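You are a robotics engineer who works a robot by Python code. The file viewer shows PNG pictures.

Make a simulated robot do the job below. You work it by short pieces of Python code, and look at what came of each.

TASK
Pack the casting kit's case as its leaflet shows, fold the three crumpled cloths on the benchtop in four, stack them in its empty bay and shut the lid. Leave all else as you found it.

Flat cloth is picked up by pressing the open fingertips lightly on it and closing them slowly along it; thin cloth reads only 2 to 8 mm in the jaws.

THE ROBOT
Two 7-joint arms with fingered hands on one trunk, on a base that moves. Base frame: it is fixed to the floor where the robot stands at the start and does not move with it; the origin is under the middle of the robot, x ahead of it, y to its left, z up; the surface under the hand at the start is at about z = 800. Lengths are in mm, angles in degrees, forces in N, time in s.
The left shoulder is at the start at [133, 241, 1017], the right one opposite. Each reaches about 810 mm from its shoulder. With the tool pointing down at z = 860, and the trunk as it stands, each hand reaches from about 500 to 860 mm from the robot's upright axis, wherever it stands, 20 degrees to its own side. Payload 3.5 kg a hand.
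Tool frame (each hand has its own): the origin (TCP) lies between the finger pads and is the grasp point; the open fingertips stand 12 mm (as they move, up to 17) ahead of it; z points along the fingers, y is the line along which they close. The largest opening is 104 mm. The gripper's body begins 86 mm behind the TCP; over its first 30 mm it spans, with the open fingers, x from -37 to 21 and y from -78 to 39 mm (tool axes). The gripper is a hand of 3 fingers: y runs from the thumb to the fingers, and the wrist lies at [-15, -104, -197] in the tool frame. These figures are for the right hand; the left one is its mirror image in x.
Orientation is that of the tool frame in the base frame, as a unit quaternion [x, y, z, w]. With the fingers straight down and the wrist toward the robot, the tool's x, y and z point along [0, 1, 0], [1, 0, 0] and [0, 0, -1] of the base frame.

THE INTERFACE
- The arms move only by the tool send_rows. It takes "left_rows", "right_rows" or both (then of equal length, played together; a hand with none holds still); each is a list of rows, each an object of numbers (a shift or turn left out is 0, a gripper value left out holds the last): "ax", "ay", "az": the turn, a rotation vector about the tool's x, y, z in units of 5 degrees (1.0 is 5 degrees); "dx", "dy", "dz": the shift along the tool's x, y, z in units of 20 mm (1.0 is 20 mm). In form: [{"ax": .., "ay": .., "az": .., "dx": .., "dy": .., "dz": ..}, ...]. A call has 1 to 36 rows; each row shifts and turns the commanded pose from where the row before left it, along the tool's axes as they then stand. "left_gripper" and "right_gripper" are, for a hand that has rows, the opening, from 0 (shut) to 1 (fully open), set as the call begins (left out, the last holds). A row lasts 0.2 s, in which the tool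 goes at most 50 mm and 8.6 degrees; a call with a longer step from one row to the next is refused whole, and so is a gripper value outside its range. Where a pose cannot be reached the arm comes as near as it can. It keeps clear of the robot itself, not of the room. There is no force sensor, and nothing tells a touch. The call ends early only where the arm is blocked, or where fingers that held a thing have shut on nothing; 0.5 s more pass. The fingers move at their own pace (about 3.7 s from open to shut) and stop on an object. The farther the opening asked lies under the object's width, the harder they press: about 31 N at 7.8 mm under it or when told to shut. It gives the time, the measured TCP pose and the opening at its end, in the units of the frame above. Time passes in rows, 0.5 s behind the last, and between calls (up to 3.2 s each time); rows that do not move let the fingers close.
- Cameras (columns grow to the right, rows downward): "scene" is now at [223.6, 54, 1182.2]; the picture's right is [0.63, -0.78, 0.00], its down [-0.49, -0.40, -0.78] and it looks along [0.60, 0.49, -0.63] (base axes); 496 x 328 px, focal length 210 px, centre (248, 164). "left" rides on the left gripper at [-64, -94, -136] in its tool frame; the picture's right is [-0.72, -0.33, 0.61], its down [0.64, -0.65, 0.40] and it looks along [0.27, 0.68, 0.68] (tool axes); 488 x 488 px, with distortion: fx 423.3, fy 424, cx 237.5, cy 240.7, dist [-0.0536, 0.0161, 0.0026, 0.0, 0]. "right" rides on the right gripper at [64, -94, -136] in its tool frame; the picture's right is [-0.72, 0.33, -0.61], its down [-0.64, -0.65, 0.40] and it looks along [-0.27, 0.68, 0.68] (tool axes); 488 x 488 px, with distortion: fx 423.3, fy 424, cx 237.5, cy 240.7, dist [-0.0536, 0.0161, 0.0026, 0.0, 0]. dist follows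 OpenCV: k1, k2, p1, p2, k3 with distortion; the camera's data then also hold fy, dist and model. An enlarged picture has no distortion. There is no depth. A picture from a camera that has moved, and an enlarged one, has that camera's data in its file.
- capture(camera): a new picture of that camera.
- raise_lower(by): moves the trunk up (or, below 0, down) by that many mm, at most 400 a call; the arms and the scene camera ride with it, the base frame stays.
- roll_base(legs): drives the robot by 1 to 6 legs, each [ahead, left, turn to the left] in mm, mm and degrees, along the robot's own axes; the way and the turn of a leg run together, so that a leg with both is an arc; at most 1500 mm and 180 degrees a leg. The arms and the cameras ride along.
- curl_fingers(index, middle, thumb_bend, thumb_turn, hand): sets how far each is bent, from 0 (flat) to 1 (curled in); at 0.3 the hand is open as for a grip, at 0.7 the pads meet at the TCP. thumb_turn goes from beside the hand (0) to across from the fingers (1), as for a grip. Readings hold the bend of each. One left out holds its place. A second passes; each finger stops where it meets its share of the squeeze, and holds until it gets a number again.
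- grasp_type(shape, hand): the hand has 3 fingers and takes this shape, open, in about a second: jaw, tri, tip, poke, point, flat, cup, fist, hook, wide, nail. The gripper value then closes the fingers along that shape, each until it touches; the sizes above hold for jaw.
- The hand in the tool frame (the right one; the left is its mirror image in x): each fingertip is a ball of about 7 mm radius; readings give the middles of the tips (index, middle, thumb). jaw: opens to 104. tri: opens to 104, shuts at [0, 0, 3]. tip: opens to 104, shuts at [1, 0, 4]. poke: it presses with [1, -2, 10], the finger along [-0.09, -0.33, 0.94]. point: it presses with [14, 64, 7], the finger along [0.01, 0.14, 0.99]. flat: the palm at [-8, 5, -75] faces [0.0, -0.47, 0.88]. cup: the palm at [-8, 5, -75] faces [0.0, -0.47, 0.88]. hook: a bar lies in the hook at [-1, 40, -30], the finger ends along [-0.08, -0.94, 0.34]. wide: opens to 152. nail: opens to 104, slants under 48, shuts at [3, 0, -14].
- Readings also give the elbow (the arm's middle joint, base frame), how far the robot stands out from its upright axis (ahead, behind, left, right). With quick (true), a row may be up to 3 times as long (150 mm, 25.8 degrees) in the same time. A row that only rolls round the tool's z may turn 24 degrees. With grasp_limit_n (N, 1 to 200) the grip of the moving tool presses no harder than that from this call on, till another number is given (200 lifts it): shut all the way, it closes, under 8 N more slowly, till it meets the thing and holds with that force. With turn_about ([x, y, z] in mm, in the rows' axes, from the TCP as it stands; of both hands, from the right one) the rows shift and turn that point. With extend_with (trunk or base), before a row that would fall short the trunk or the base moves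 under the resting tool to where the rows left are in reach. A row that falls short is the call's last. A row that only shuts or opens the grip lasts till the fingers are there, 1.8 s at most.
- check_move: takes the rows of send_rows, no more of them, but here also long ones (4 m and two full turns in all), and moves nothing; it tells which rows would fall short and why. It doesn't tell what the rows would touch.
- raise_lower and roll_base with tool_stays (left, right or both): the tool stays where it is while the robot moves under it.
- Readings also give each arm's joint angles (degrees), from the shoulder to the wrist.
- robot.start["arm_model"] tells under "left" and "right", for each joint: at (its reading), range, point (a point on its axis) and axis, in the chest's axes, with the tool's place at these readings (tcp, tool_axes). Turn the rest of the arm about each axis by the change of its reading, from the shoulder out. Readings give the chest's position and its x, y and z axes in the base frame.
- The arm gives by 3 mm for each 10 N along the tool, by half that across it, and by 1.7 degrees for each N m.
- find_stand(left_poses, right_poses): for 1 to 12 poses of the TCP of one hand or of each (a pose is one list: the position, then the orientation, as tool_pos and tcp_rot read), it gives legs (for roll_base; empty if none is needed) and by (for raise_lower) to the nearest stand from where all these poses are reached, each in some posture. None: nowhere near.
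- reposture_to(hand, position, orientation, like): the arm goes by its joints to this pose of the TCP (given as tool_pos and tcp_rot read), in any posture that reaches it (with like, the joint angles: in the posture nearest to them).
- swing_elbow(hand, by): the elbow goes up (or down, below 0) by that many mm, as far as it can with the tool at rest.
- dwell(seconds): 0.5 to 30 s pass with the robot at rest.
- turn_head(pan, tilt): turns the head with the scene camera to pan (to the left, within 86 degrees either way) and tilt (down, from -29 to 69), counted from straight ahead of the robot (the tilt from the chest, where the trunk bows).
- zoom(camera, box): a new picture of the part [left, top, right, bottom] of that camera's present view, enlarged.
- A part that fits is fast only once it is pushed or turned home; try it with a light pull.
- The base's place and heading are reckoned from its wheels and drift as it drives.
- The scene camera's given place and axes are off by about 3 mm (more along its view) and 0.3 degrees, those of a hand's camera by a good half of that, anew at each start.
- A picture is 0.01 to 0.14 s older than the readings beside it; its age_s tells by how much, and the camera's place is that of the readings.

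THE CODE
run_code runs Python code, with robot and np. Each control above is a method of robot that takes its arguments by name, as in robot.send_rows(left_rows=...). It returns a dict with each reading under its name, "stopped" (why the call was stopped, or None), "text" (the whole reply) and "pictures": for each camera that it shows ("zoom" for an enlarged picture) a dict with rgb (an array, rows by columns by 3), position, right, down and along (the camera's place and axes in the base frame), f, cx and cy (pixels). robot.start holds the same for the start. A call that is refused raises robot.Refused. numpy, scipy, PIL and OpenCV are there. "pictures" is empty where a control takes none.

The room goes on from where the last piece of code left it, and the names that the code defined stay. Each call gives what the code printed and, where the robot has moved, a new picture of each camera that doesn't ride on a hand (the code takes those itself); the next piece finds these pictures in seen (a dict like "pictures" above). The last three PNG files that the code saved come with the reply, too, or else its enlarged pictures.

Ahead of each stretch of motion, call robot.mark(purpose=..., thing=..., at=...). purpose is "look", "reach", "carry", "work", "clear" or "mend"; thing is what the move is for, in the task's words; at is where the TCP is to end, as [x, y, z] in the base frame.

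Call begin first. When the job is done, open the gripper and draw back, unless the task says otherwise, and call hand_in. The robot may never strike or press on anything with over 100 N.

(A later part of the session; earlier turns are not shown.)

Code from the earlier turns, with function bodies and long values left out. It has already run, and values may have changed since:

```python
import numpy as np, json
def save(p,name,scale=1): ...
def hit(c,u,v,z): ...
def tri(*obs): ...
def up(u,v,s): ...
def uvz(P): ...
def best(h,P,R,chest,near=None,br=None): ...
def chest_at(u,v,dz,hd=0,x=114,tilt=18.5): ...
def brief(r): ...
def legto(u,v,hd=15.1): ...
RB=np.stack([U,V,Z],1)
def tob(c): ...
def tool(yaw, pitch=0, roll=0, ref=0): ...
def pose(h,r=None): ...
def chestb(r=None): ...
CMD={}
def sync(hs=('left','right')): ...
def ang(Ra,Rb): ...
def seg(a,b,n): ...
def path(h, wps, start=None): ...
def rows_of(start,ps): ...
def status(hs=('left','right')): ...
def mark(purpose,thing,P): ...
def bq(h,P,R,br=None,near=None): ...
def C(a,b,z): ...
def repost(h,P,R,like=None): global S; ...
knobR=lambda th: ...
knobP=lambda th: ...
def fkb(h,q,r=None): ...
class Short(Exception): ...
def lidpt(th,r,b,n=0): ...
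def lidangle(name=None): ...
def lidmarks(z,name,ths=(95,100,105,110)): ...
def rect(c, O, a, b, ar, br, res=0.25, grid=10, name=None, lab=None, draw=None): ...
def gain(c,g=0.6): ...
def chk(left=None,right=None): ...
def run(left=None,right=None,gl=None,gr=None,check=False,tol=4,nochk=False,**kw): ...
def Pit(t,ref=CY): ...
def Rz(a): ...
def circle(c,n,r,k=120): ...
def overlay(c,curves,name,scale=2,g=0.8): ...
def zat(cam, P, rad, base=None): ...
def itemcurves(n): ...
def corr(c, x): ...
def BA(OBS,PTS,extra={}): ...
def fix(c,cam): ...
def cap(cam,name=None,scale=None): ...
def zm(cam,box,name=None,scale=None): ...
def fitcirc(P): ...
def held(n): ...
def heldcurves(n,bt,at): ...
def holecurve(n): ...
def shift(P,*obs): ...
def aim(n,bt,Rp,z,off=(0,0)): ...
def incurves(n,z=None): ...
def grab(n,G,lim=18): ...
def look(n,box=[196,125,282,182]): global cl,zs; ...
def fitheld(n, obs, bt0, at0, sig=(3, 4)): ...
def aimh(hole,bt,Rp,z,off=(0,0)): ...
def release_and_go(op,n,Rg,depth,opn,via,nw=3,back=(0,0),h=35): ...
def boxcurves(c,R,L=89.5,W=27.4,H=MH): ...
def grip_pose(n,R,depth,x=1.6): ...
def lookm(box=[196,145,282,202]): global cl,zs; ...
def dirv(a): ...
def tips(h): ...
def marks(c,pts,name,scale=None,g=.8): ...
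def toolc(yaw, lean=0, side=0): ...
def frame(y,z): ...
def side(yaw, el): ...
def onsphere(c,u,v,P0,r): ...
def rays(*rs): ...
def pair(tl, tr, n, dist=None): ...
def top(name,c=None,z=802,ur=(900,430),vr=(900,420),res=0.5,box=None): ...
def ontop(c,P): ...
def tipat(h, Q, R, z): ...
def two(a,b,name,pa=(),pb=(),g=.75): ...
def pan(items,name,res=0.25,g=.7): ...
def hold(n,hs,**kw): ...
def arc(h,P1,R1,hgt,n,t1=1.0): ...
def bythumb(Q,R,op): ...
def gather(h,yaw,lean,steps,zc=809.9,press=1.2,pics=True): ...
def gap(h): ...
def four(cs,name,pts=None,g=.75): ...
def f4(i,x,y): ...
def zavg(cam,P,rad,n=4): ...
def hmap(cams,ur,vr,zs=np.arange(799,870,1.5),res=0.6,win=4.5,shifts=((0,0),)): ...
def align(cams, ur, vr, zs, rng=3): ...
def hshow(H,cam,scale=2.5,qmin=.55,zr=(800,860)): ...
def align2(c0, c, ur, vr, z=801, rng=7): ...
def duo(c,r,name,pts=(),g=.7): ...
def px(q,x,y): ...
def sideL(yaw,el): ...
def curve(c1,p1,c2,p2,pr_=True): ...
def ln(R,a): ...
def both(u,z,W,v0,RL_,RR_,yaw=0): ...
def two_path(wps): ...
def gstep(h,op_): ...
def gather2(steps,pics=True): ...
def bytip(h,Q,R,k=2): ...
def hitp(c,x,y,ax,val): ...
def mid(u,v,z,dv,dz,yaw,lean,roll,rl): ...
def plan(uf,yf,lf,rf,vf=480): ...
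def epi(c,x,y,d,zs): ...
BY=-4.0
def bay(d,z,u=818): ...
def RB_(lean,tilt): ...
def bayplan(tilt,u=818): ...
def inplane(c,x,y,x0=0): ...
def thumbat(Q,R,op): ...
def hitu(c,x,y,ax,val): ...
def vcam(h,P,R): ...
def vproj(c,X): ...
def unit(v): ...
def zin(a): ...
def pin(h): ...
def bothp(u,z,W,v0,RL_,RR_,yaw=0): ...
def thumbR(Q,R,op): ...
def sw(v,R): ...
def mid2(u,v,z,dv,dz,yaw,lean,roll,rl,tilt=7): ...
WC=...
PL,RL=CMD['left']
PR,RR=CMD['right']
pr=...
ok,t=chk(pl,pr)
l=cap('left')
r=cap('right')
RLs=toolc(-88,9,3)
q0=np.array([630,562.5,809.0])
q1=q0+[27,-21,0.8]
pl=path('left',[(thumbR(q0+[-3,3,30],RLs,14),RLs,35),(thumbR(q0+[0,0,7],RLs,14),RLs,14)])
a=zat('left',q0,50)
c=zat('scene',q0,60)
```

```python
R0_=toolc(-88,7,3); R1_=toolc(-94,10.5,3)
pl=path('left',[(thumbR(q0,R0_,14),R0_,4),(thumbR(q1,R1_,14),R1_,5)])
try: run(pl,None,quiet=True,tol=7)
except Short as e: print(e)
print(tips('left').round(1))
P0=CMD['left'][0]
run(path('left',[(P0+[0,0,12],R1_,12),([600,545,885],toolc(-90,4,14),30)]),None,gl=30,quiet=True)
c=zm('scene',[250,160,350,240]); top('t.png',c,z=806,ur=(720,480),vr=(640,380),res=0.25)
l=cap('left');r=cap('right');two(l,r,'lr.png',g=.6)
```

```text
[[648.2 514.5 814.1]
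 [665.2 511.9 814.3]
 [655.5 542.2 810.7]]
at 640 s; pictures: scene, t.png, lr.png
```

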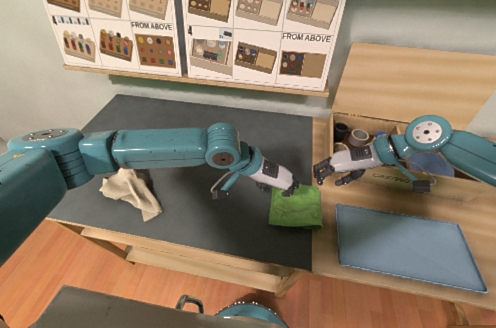

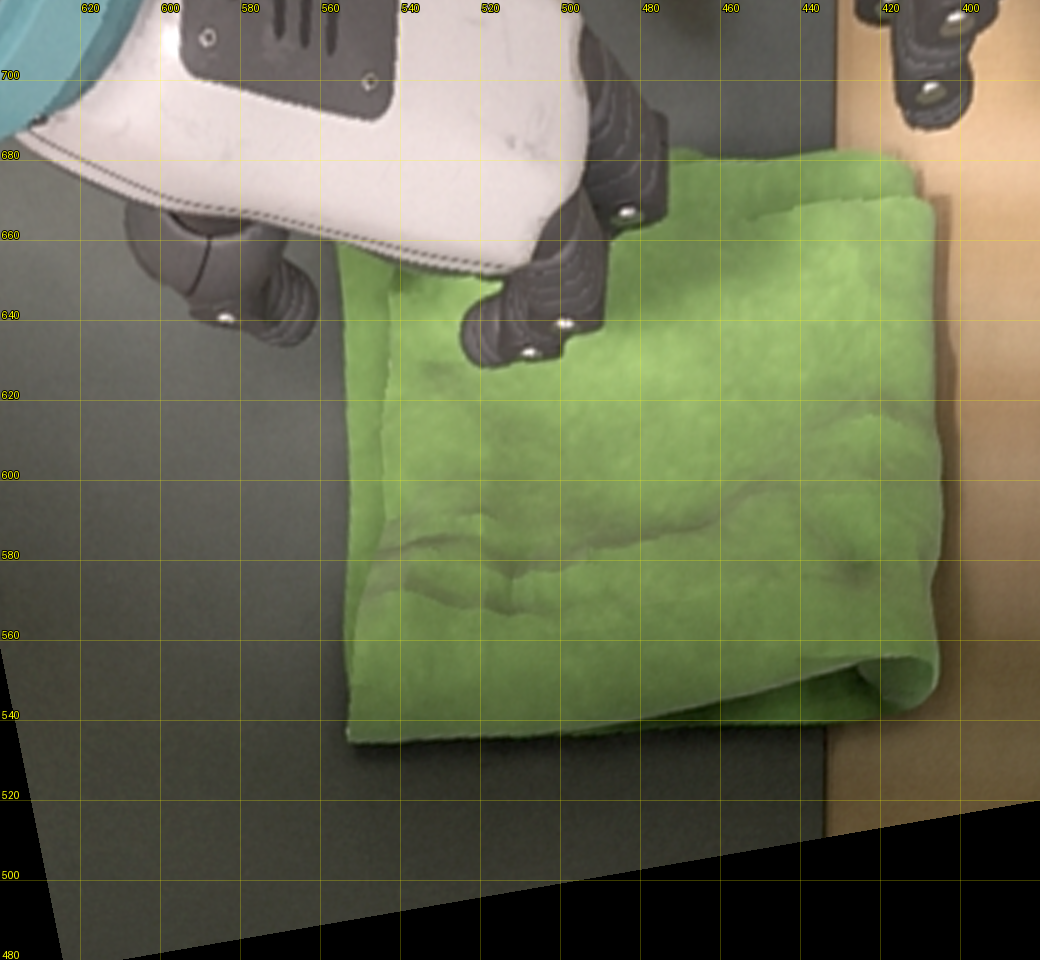

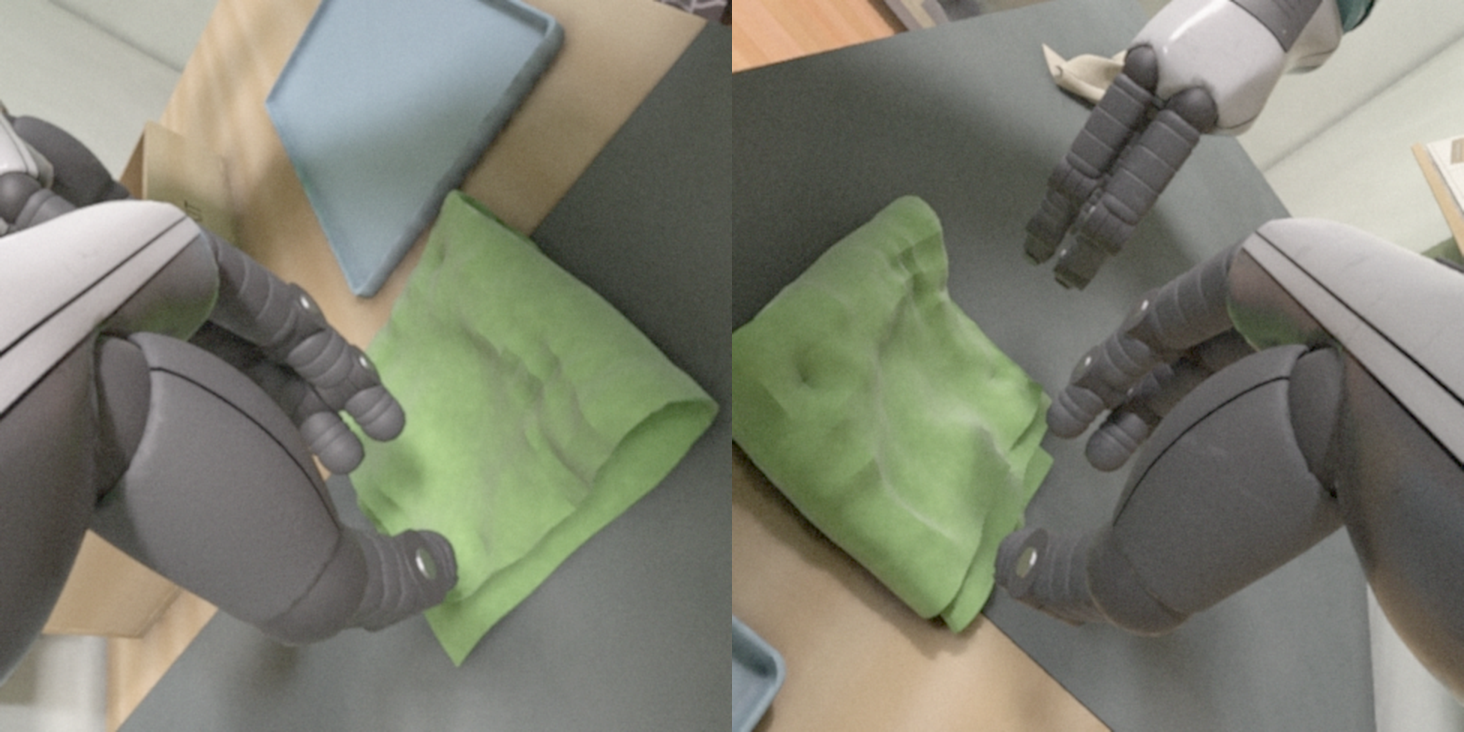

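```python
RLm=toolc(-90,-3,22); Pm=np.array([561,422,817.0])
mark('reach','green cloth',Pm)
pl=path('left',[(Pm+[-6,4,40],RLm,35),(Pm+[0,0,10],RLm,15),(Pm,RLm,5)])
pr=path('right',[([628,385,900],toolc(88,20),20)])
print(chk(pl,pr)[1][:200])
run(pl,pr,gl=36,gr=46,quiet=True,tol=6); print(tips('left').round(1))
a=zat('left',Pm,60); b=zat('right',Pm+[15,0,0],70); two(a,b,'a.png',g=.6)
hold(3,['left'],gl=0,grasp_limit_n=20,quiet=True); print(gap('left'))
a=zat('left',Pm,60); b=zat('right',Pm+[15,0,0],70); two(a,b,'b.png',g=.6)
```

```text
9 rows: every row is in reach
[[556.8 397.8 809.5]
 [572.1 397.8 816.5]
 [561.1 448.9 815.7]]
left 0.0 [[-4.5, 0.8, 4.2], [9.3, 3.2, 4.0], [1.1, -13.1, 4.6]] [812.4 817.6 814.8]
[15.  18.3]
at 644 s; pictures: scene, a.png, b.png
```

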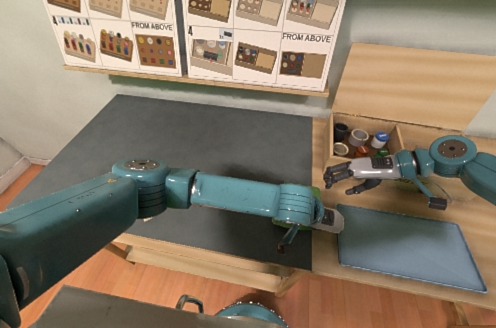

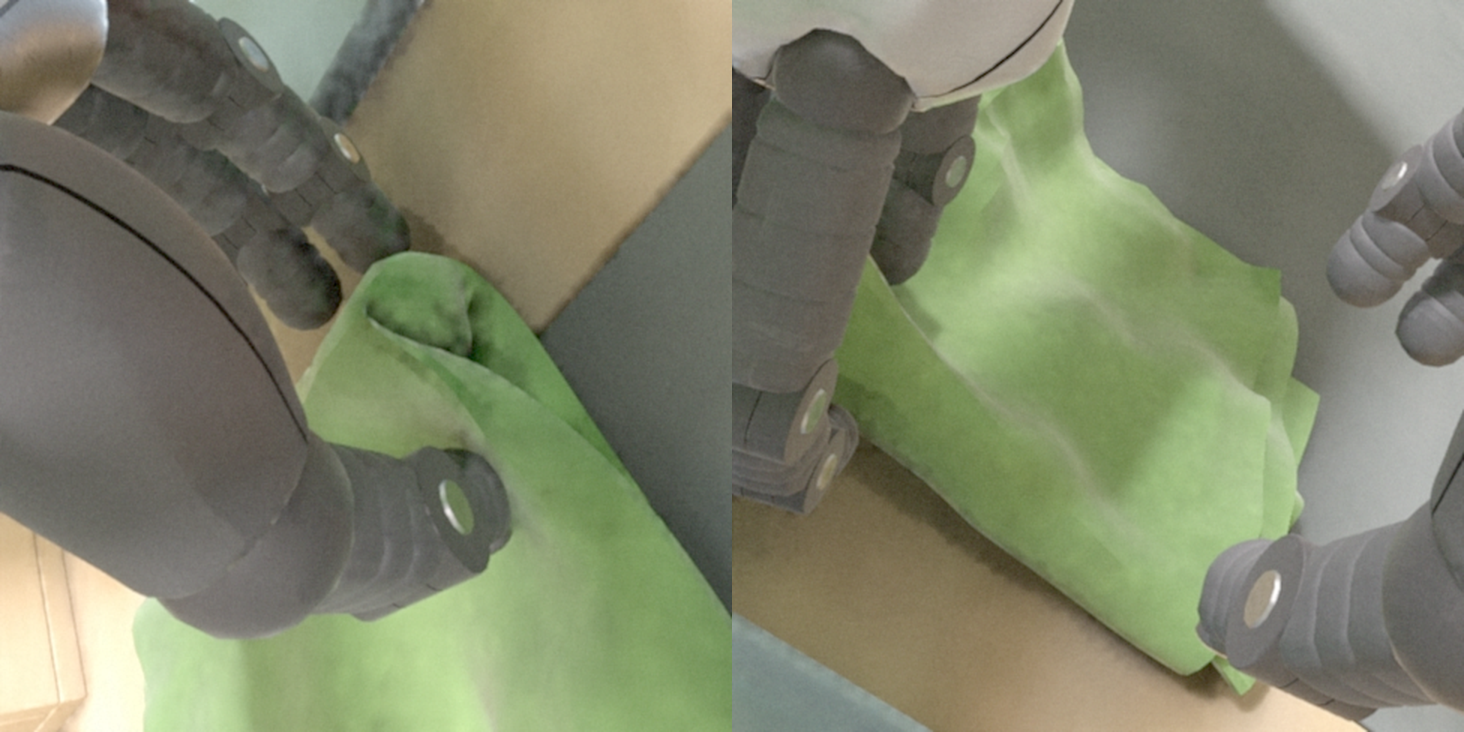

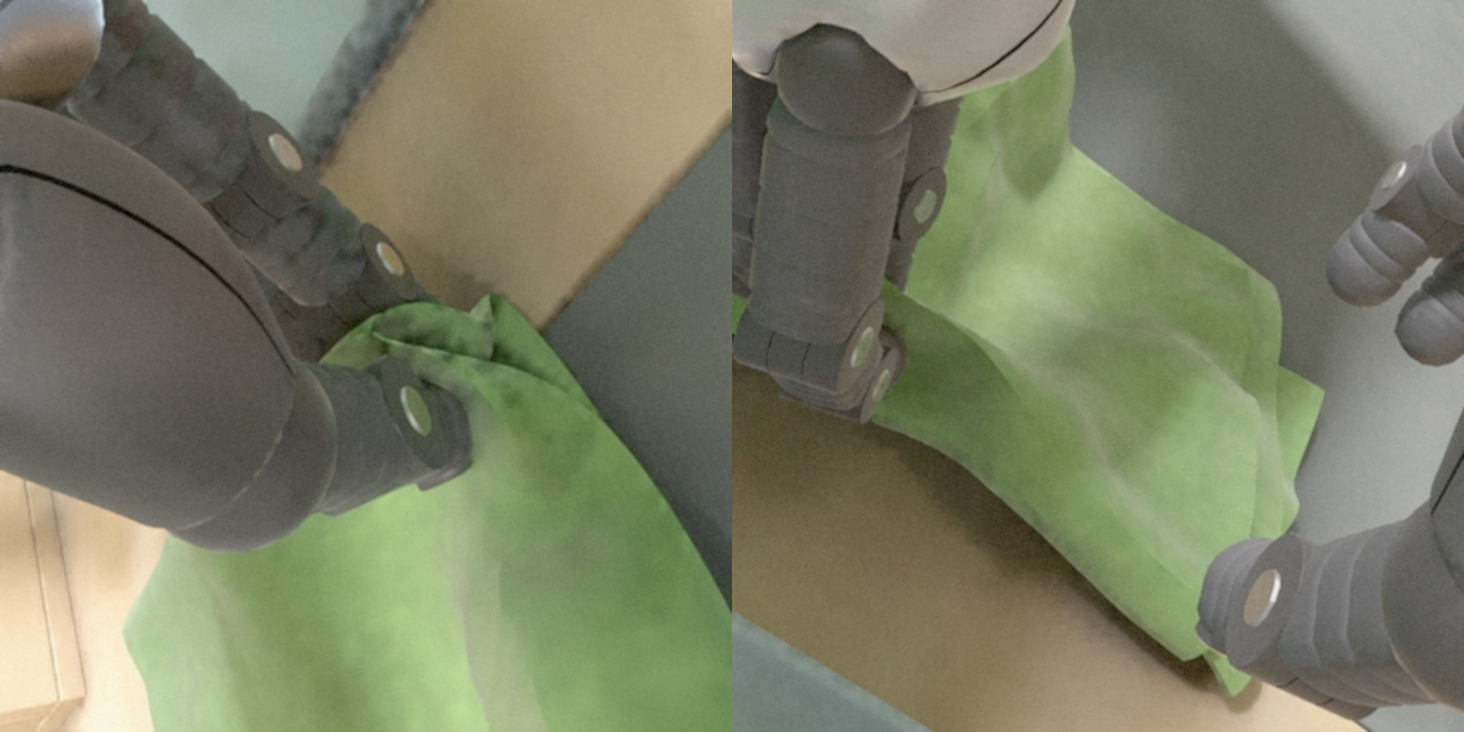

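```python
RLm=toolc(-90,-16,30)
mark('work','green cloth',[563,430,865])
run(path('left',[([561,423,830],toolc(-90,-6,24),7),([563,430,865],RLm,12)]),None,quiet=True); print(gap('left'))
l=cap('left'); r=cap('right'); duo(l,r,'d.png',g=.6)
for xy in [(1230,450)]: pass
```

```text
[15.  18.6]
at 646 s; pictures: scene, d.png
```

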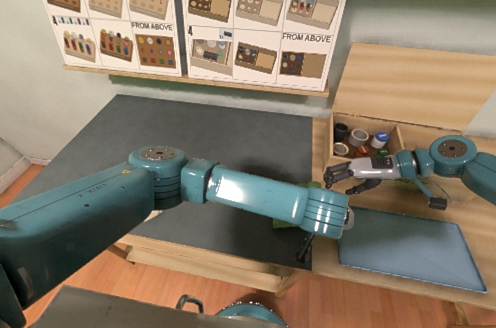

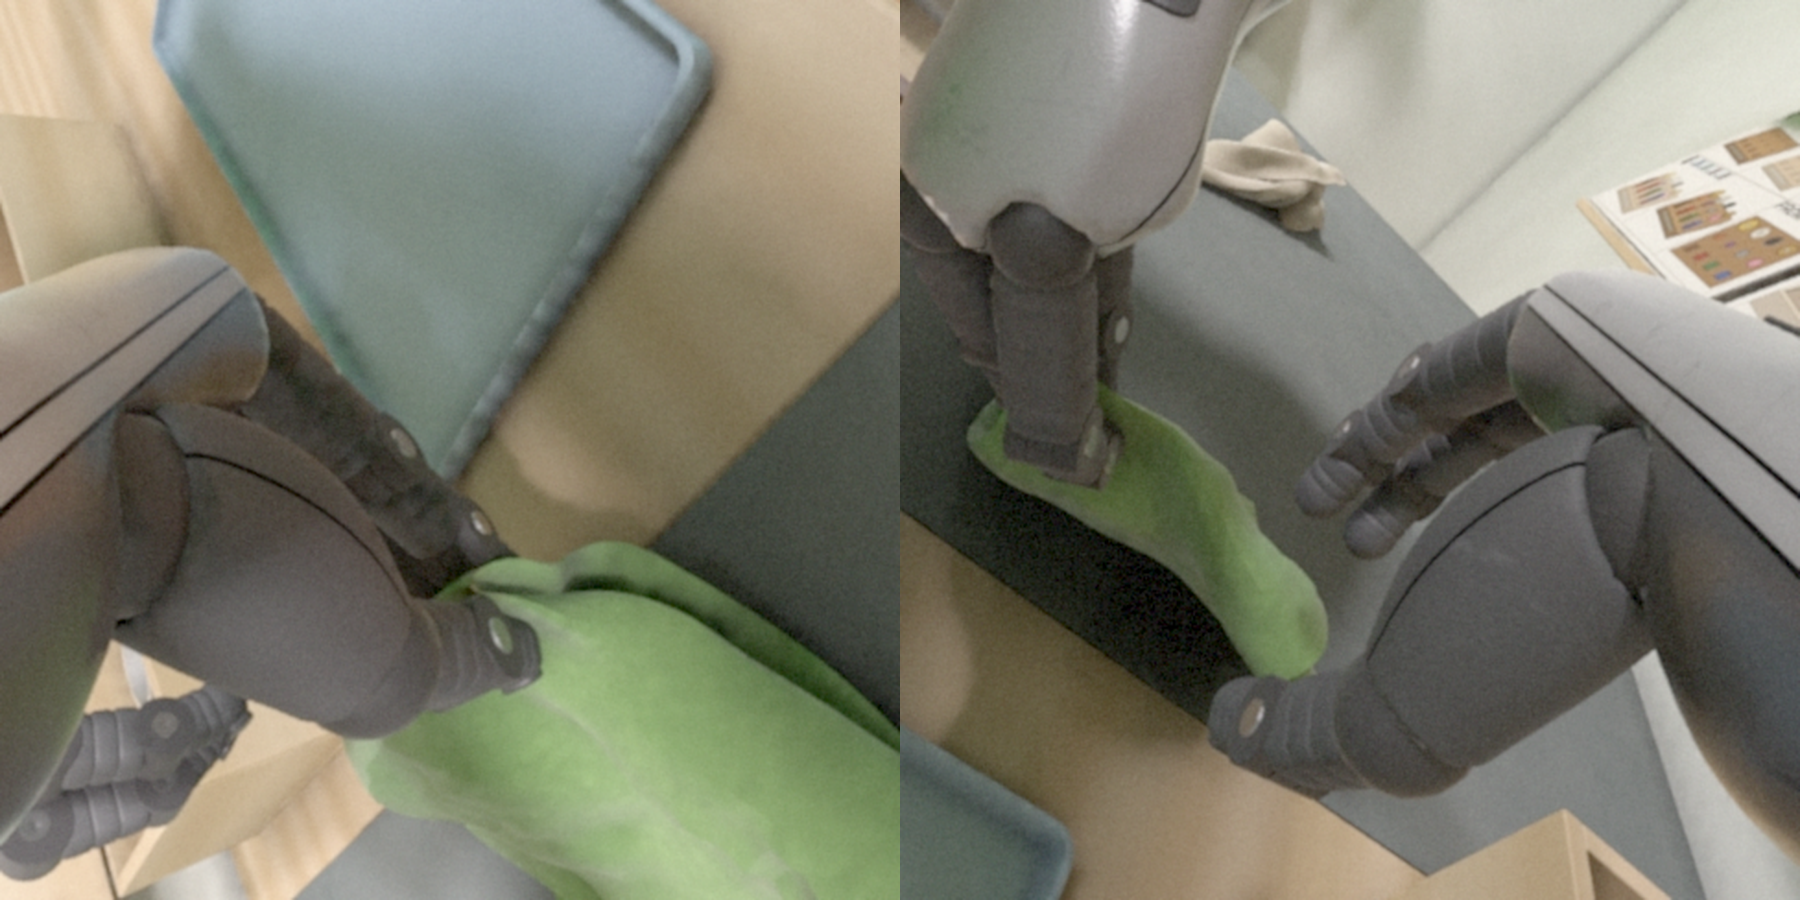

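```python
for xy in [(1325,625),(1290,675),(1250,510),(1215,540),(1185,575)]:
    print(xy); [print('   ',o) for o in epi(r,*xy,l,(830,845,860,875,890))]
```

```text
(1325, 625)
    ([686.0, 474.0, 830.0], [464, 875])
    ([675.0, 453.0, 845.0], [412, 824])
    ([663.0, 433.0, 860.0], [355, 770])
    ([651.0, 413.0, 875.0], [296, 711])
    ([639.0, 393.0, 890.0], [232, 649])
(1290, 675)
    ([674.0, 440.0, 830.0], [429, 766])
    ([663.0, 422.0, 845.0], [380, 723])
    ([653.0, 405.0, 860.0], [327, 677])
    ([642.0, 388.0, 875.0], [271, 627])
    ([632.0, 371.0, 890.0], [212, 574])
(1250, 510)
    ([642.0, 503.0, 830.0], [581, 933])
    ([634.0, 480.0, 845.0], [510, 869])
    ([626.0, 457.0, 860.0], [436, 802])
    ([619.0, 434.0, 875.0], [360, 732])
    ([611.0, 411.0, 890.0], [280, 659])
(1215, 540)
    ([632.0, 474.0, 830.0], [541, 820])
    ([625.0, 453.0, 845.0], [475, 765])
    ([618.0, 433.0, 860.0], [405, 708])
    ([611.0, 413.0, 875.0], [333, 648])
    ([605.0, 393.0, 890.0], [259, 585])
(1185, 575)
    ([626.0, 449.0, 830.0], [505, 731])
    ([619.0, 431.0, 845.0], [442, 684])
    ([613.0, 413.0, 860.0], [378, 635])
    ([607.0, 395.0, 875.0], [310, 583])
    ([601.0, 377.0, 890.0], [240, 529])
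at 646 s; pictures: none, as the robot has not moved
```

```python
Rg=toolc(88,24); Pg=np.array([613,450,843.])
mark('reach','green cloth',Pg)
pr=path('right',[([615,422,868],Rg,18),([613,438,847],Rg,13),(Pg,Rg,7)])
run(None,pr,gr=50,quiet=True); print(tips('right').round(0),gap('left'))
l=cap('left'); r=cap('right'); two(l,r,'a.png',g=.6)
```

```text
[[607. 481. 852.]
 [624. 480. 852.]
 [612. 422. 827.]] [15.  18.6]
at 648 s; pictures: scene, a.png
```

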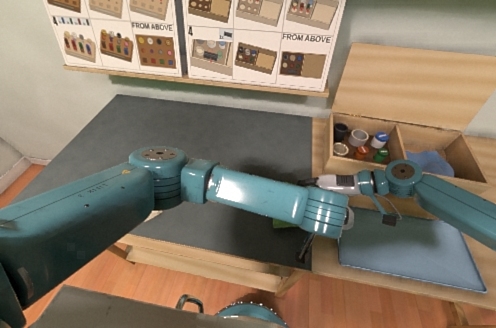

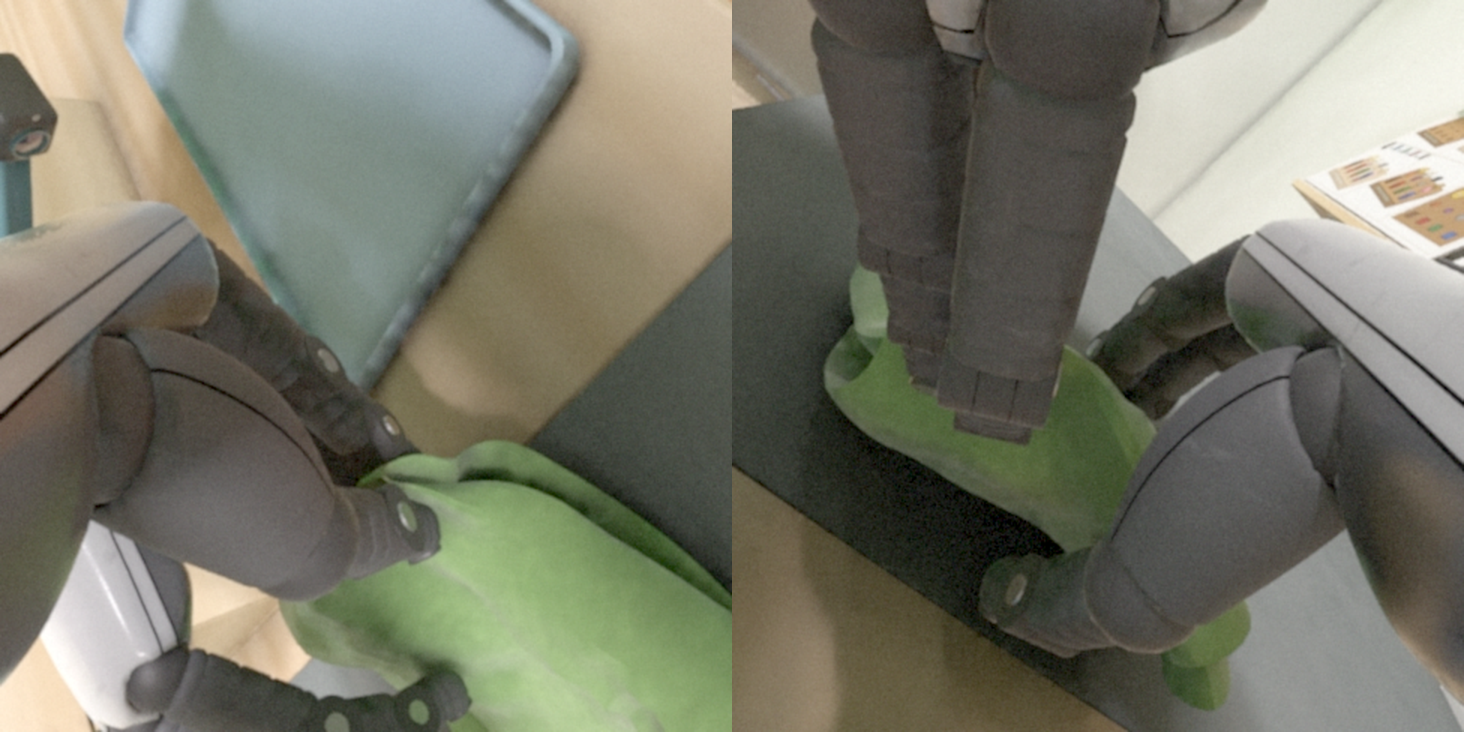

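```python
import linecache
print(status())
print(Pg, Rg)
```

```text
left at [562.8 431.1 865.8] err [-0.2  1.1  0.8] 0.1 open 0.0 q [66, -2, -92, 96, 27, -75, 6]
right at [612.5 449.6 842.7] err [-0.5 -0.4 -0.3] 0.2 open 49.2 q [54, 45, -72, 85, 126, -46, -84]
None
[613. 450. 843.] [[-1.    0.03  0.01]
 [ 0.03  0.91  0.41]
 [ 0.    0.41 -0.91]]
at 648 s; pictures: none, as the robot has not moved
```

```python
mark('reach','green cloth',Pg+[0,5,2])
pr=path('right',[(Pg+[0,5,2],Rg,40,6)]); pr+= [pr[-1]]*4
run(right=pr,gr=0,grasp_limit_n=20)
print(gap('right'),gap('left')); status()
c=zm('scene',[200,130,340,260]); r=cap('right'); duo(c,r,'a.png')
```

```text
right at [612.4 455.1 845.1] err [-0.6  0.1  0.1] 0.2 open 0.0 q [54, 44, -73, 86, 125, -45, -83]
[14.7 19.3] [15.  18.6]
left at [562.8 430.9 865.9] err [-0.2  0.9  0.9] 0.1 open 0.0 q [66, -2, -92, 96, 27, -75, 6]
right at [612.4 455.1 845.1] err [-0.6  0.1  0.1] 0.2 open 0.0 q [54, 44, -73, 86, 125, -45, -83]
at 652 s; pictures: scene, a.png
```

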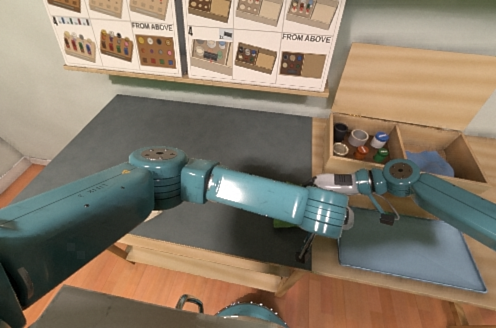

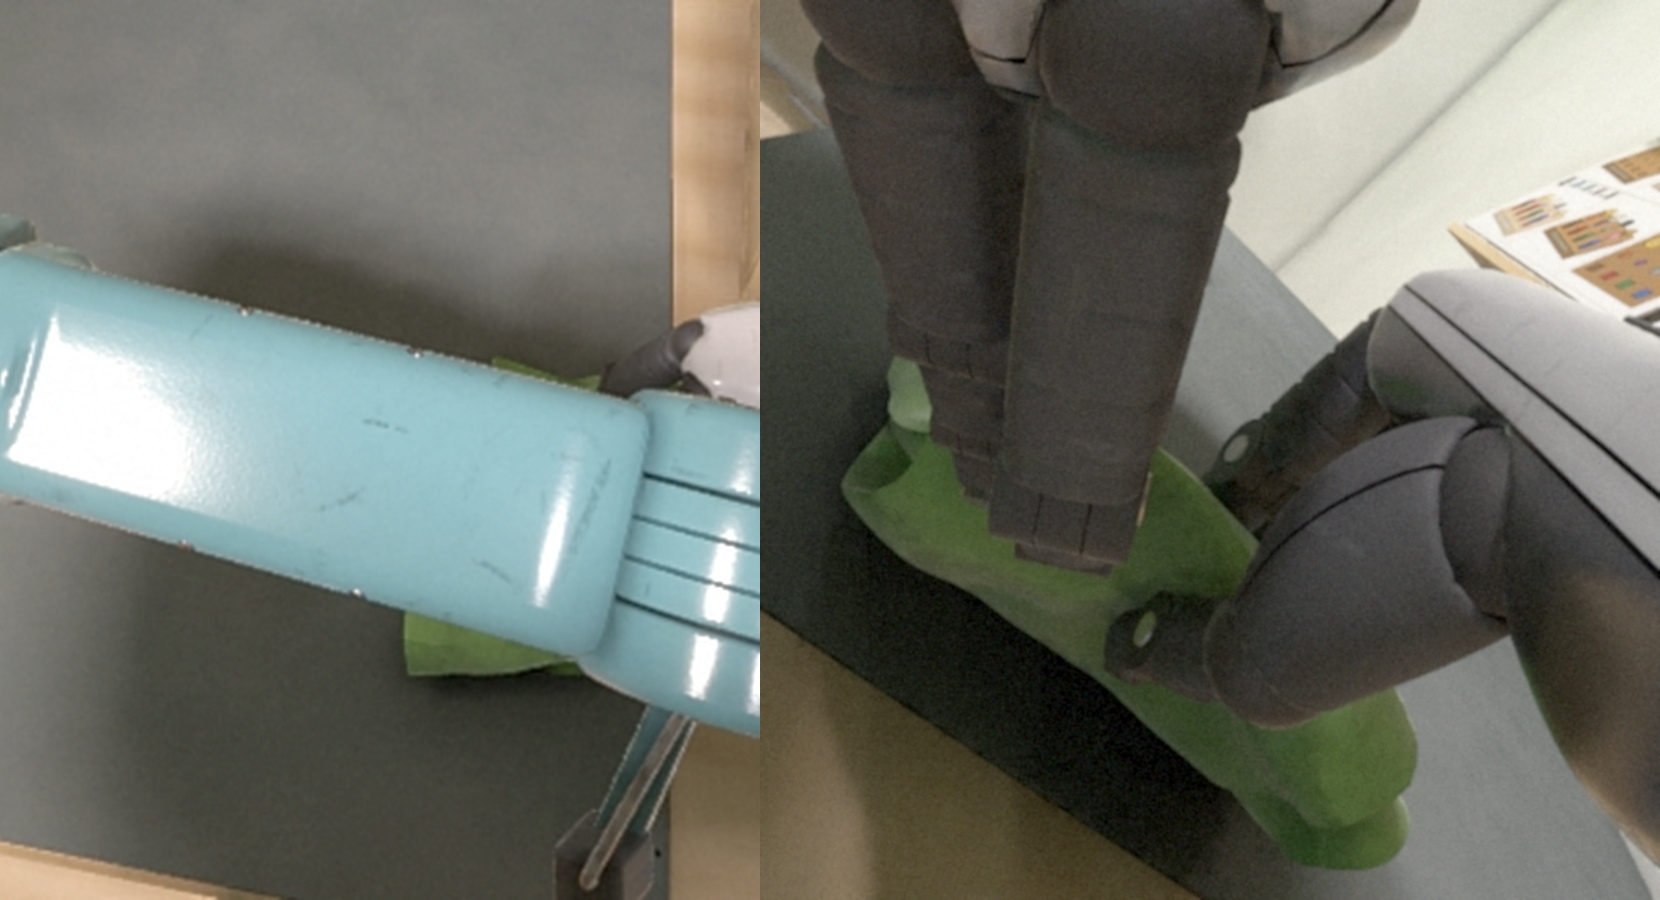

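```python
ks=sorted([k for k in linecache.cache if k.startswith('code')],key=lambda k:int(''.join(ch for ch in k if ch.isdigit()) or 0))
PL,RL=CMD['left']
pl=path('left',[(PL,RL,40,3),(PL-RL[:,2]*45+[-8,0,0],RL,16),([545,480,955],toolc(-80,-8,18),45),([590,680,990],toolc(-55,0,5),48)])
n=len(pl)
pr=[CMD['right']]*(n-5)+path('right',[([613,466,900],toolc(87,12),30,2),([613,470,1010],toolc(87,2),40,3)])
print(len(pl),len(pr),chk(pl,pr)[1][:200])
mark('carry','green cloth',[810,95,850])
run(pl,pr,gl=34,quiet=True); print(gap('right')); status()
c=zm('scene',[240,130,370,250]); l=zat('left',[613,470,970],120); duo(c,l,'d.png')
r=cap('right'); save(gain(r,.65),'r.png',2)
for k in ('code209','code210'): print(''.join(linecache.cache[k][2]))
```

```text
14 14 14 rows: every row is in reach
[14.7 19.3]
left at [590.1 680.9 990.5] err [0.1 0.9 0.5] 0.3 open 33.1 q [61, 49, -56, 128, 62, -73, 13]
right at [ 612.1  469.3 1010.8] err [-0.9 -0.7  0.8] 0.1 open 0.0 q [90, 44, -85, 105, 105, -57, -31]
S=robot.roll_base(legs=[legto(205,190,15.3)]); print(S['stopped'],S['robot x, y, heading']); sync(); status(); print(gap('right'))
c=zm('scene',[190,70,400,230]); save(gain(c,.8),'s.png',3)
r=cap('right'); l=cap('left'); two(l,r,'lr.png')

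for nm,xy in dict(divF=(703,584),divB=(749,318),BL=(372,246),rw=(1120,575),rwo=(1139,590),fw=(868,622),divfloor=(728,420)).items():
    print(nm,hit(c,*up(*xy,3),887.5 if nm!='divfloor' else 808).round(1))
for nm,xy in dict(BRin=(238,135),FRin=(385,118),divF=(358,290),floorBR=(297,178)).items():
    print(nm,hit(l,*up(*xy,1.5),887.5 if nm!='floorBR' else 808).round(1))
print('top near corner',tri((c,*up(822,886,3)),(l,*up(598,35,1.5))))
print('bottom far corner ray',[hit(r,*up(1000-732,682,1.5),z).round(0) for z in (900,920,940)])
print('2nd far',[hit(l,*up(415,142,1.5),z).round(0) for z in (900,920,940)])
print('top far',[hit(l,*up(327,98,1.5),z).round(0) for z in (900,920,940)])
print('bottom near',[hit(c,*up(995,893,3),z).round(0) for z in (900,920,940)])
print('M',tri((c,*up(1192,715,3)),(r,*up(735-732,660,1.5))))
at 659 s; pictures: scene, d.png, r.png
```

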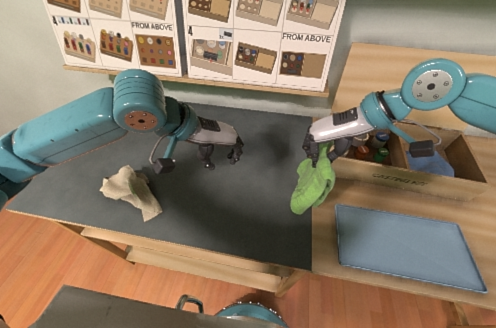

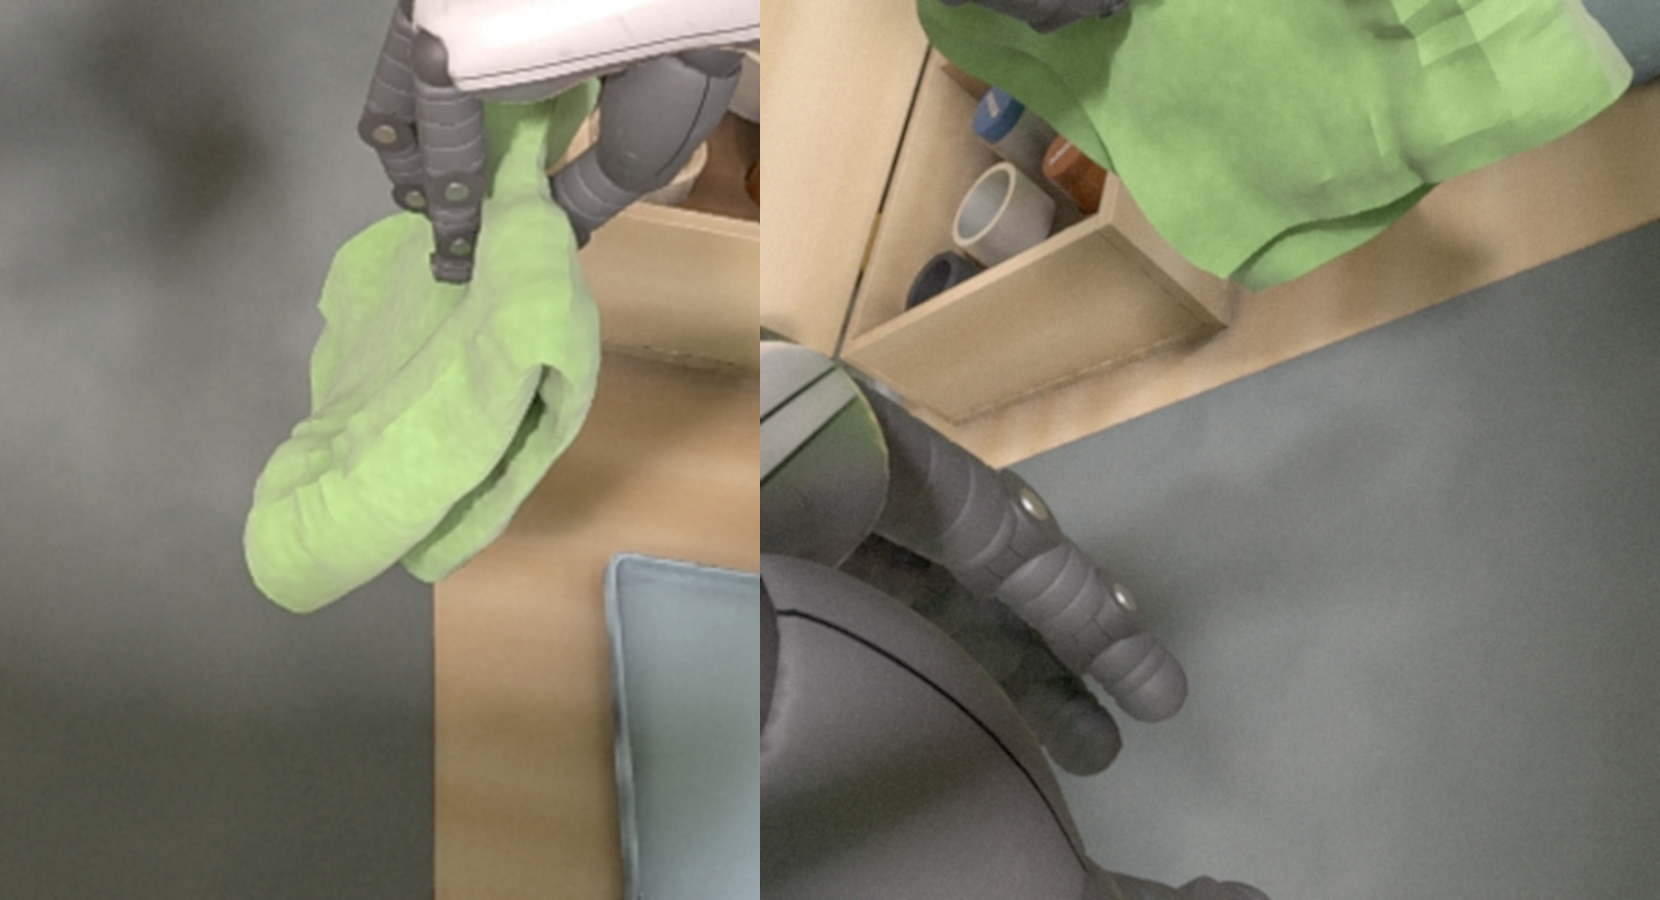

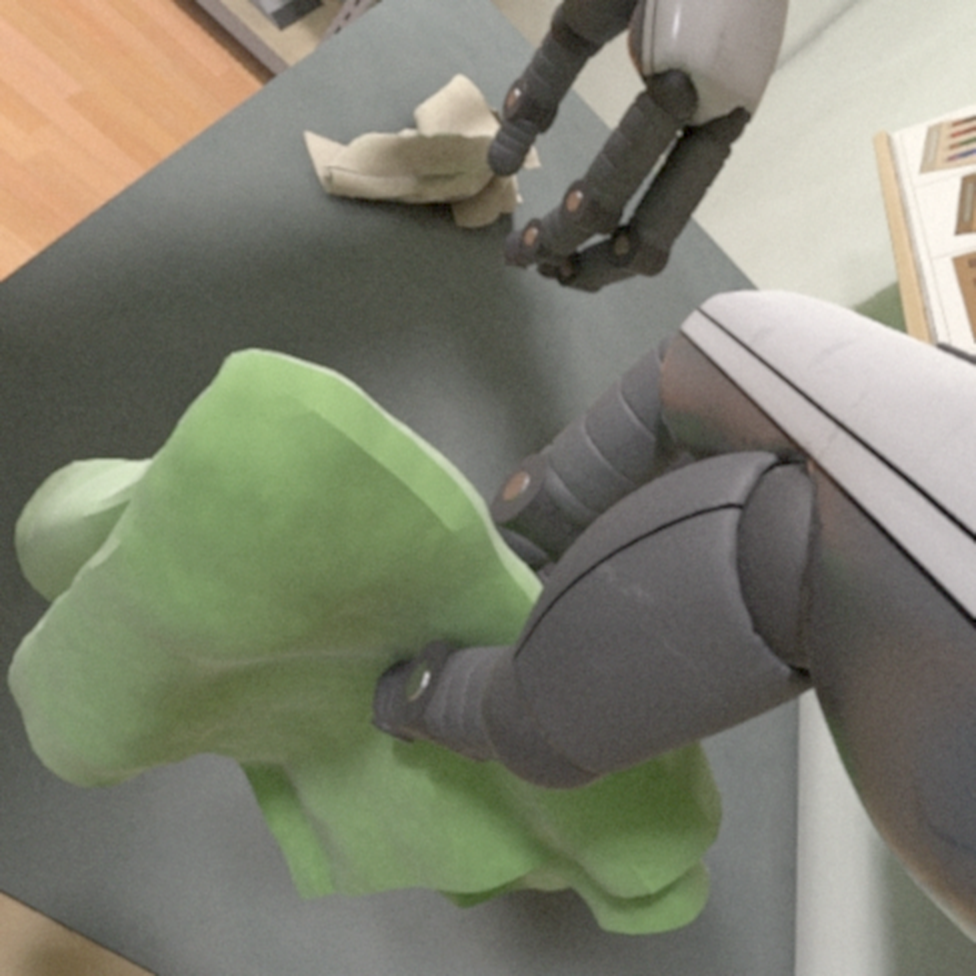

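```python
mark('carry','green cloth',[810,70,845])
S=robot.roll_base(legs=[legto(205,195,15.3)]); print(S['stopped'],S['robot x, y, heading']); sync(); status(); print(gap('right'))
c=zm('scene',[190,70,400,230]); save(gain(c,.8),'s.png',3)
r=cap('right'); l=cap('left'); two(l,r,'lr.png')
```

```text
None [141.7, 250.0, 15.4]
left at [629.4 332.6 990.5] err [0. 0. 0.] 0.0 open 33.1 q [61, 49, -56, 128, 62, -73, 13]
right at [ 652.1  121.9 1010. ] err [0. 0. 0.] 0.0 open 0.0 q [90, 44, -85, 105, 105, -57, -31]
[14.7 19.3]
at 663 s; pictures: scene, s.png, lr.png
```

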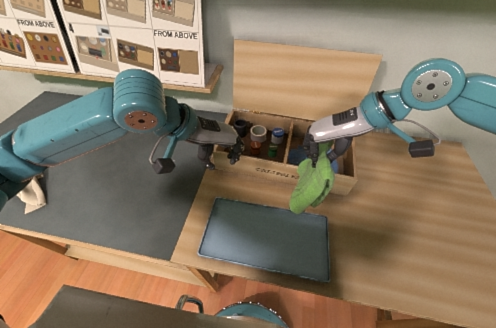

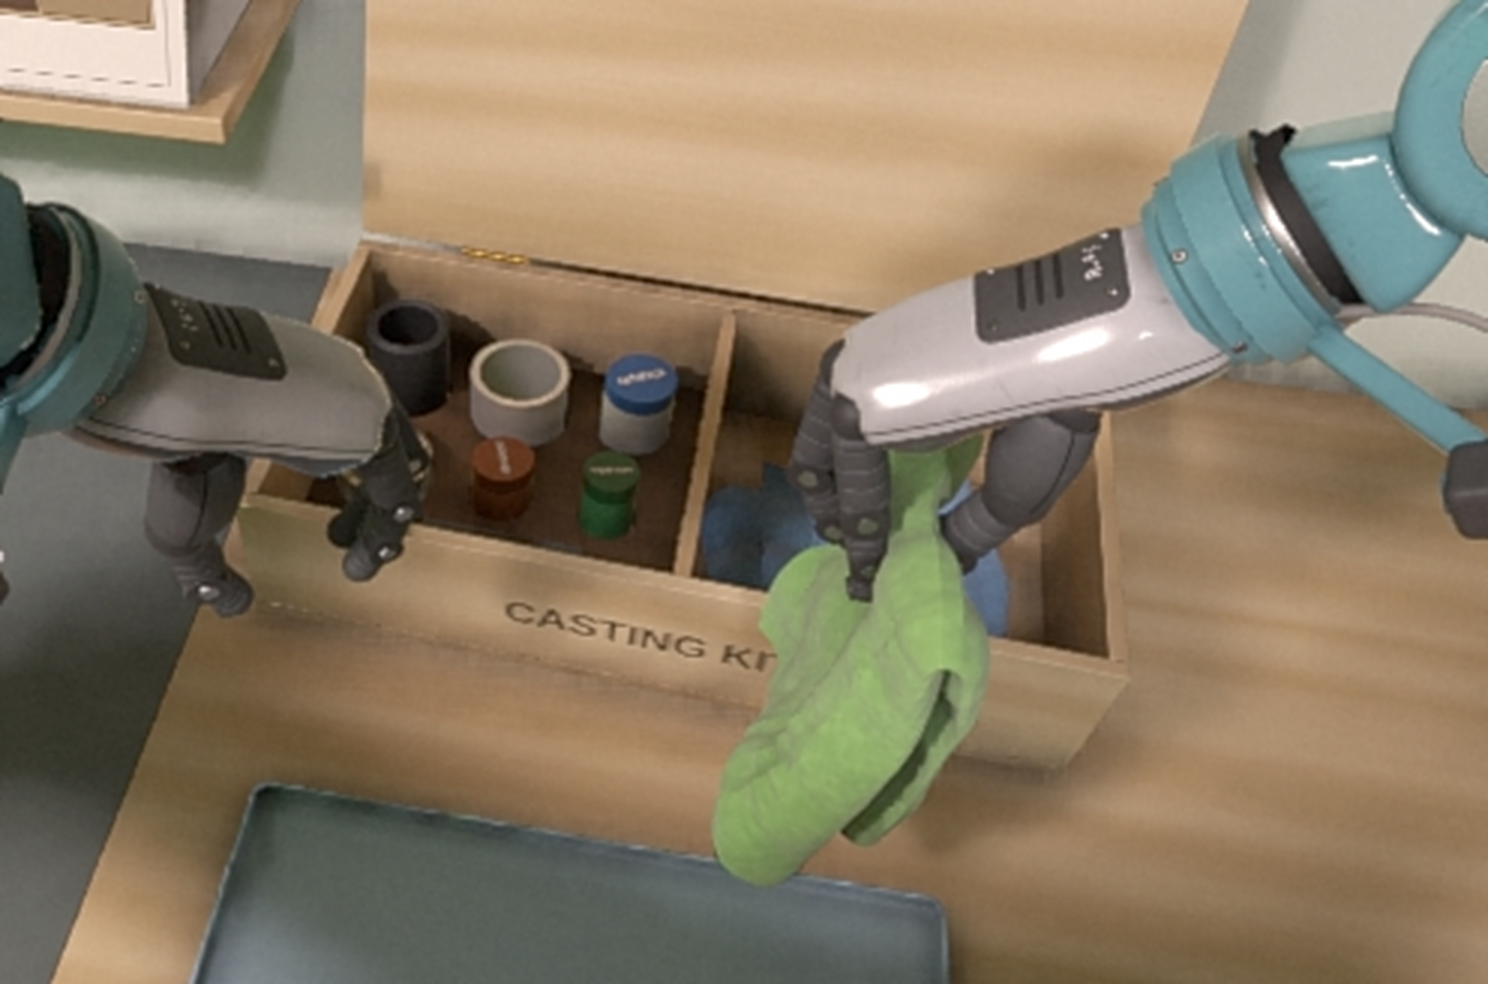

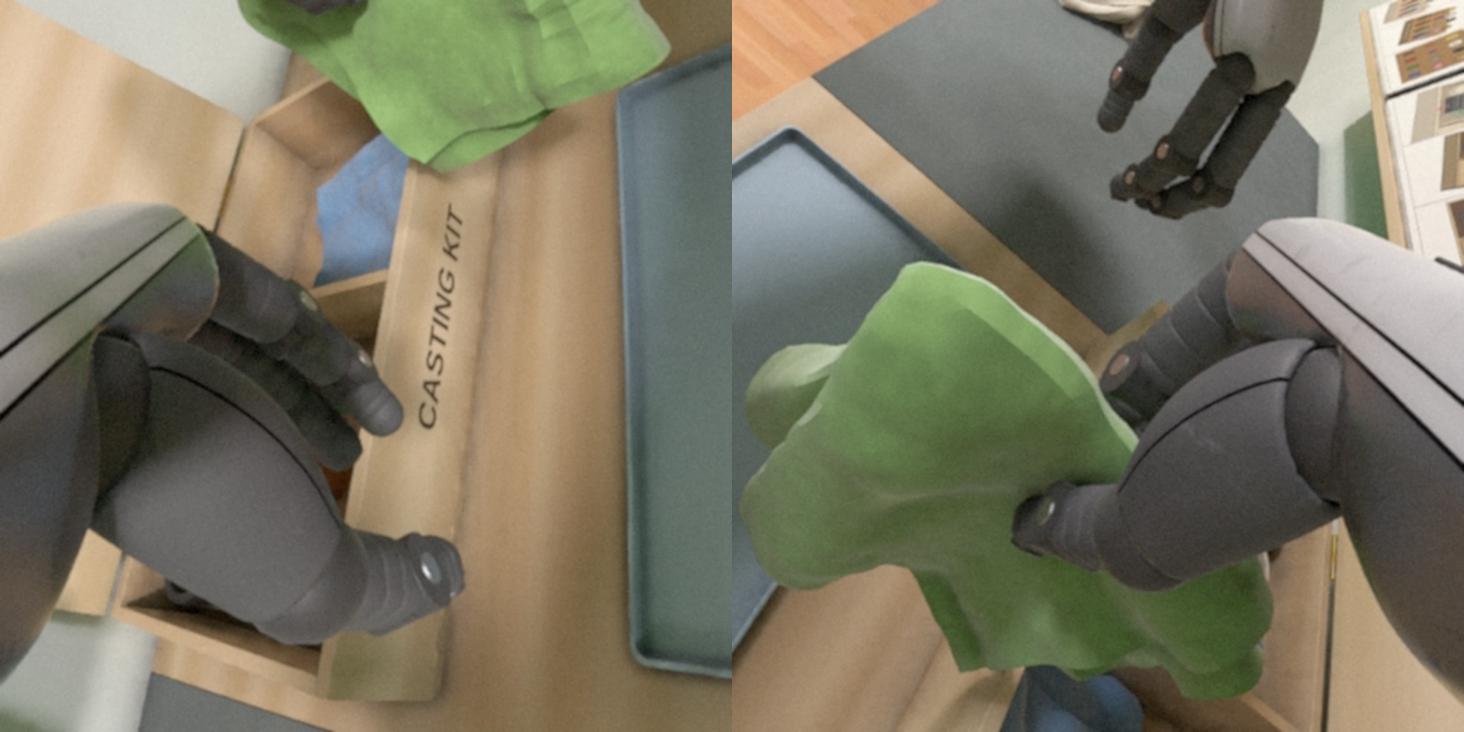

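```python
print(RB.T@np.array([*S['robot x, y, heading'][:2],0]))
for nm,xy,z in [('divF',(692,577),882),('divB',(734,318),882),('BL',(362,243),887.5),('FRin',(1110,660),887.5),('FRout',(1128,677),887.5),('FLout',(241,499),887.5)]:
    print(nm,hit(c,*up(*xy,3),z).round(1))
for nm,xy in dict(BRin=(251,125),divF=(388,272)).items():
    print(nm,hit(l,*up(*xy,1.5),887.5).round(1))
print('top near corner',tri((c,*up(760,884,3)),(l,*up(668,47,1.5))))
print('top far corner',tri((c,*up(765,628,3)),(l,*up(428,163,1.5))))
print('2nd far',tri((l,*up(444,173,1.5)),(r,*up(962-732,670,1.5))))
print('M',tri((c,*up(945,670,3)),(r,*up(912-732,266,1.5))))
print('bottom near',tri((c,*up(858,843,3)),(r,*up(765-732,570,1.5))))
print('far fold end',[hit(r,*up(1255-732,600,1.5),z).round(0) for z in (1000,1020,1040)])
```

```text
[201.93 204.45   0.  ]
divF [735.5 176.4 882. ]
divB [927.3 165.  882. ]
BL [950.5 386.6 887.5]
FRin [715.8 -12.1 887.5]
FRout [707.6 -18.8 887.5]
FLout [741.9 401.7 887.5]
BRin [919.2 -27.6 887.5]
divF [730.9 183.1 887.5]
top near corner (array([563.82, 145.  , 917.76]), [0.2, 0.2])
top far corner (array([684.6 , 146.48, 916.31]), [0.4, 0.4])
2nd far (array([707.75, 111.72, 871.02]), [1.0, 1.0])
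M (array([ 582.16,  113.94, 1046.43]), [2.0, 2.0])
bottom near (array([609.65, 101.3 , 881.98]), [2.9, 2.9])
far fold end [array([ 741.,  137., 1000.]), array([ 719.,  122., 1020.]), array([ 696.,  106., 1040.])]
at 663 s; pictures: none, as the robot has not moved
```

```python
def bay(d,z,u=820): return np.array([u,170.6,z])+dirv(BY-90)*d
W=[([715,115,1028],RB_(6,2),42),(bay(62,1022,795),RB_(12,5),42),(bay(62,995),RB_(16,6),35),(bay(58,960),RB_(22,7),20)]
pr=path('right',W); print(len(pr),chk(None,pr)[1][:200])
mark('carry','green cloth',bay(112,844))
run(None,pr,quiet=True); print(gap('right'))
c=zm('scene',[255,95,365,195]); r=cap('right'); duo(c,r,'d.png'); l=cap('left'); save(gain(l,.7),'l.png',2)
```

```text
8 8 rows: every row is in reach
[14.7 19.3]
at 667 s; pictures: scene, d.png, l.png
```

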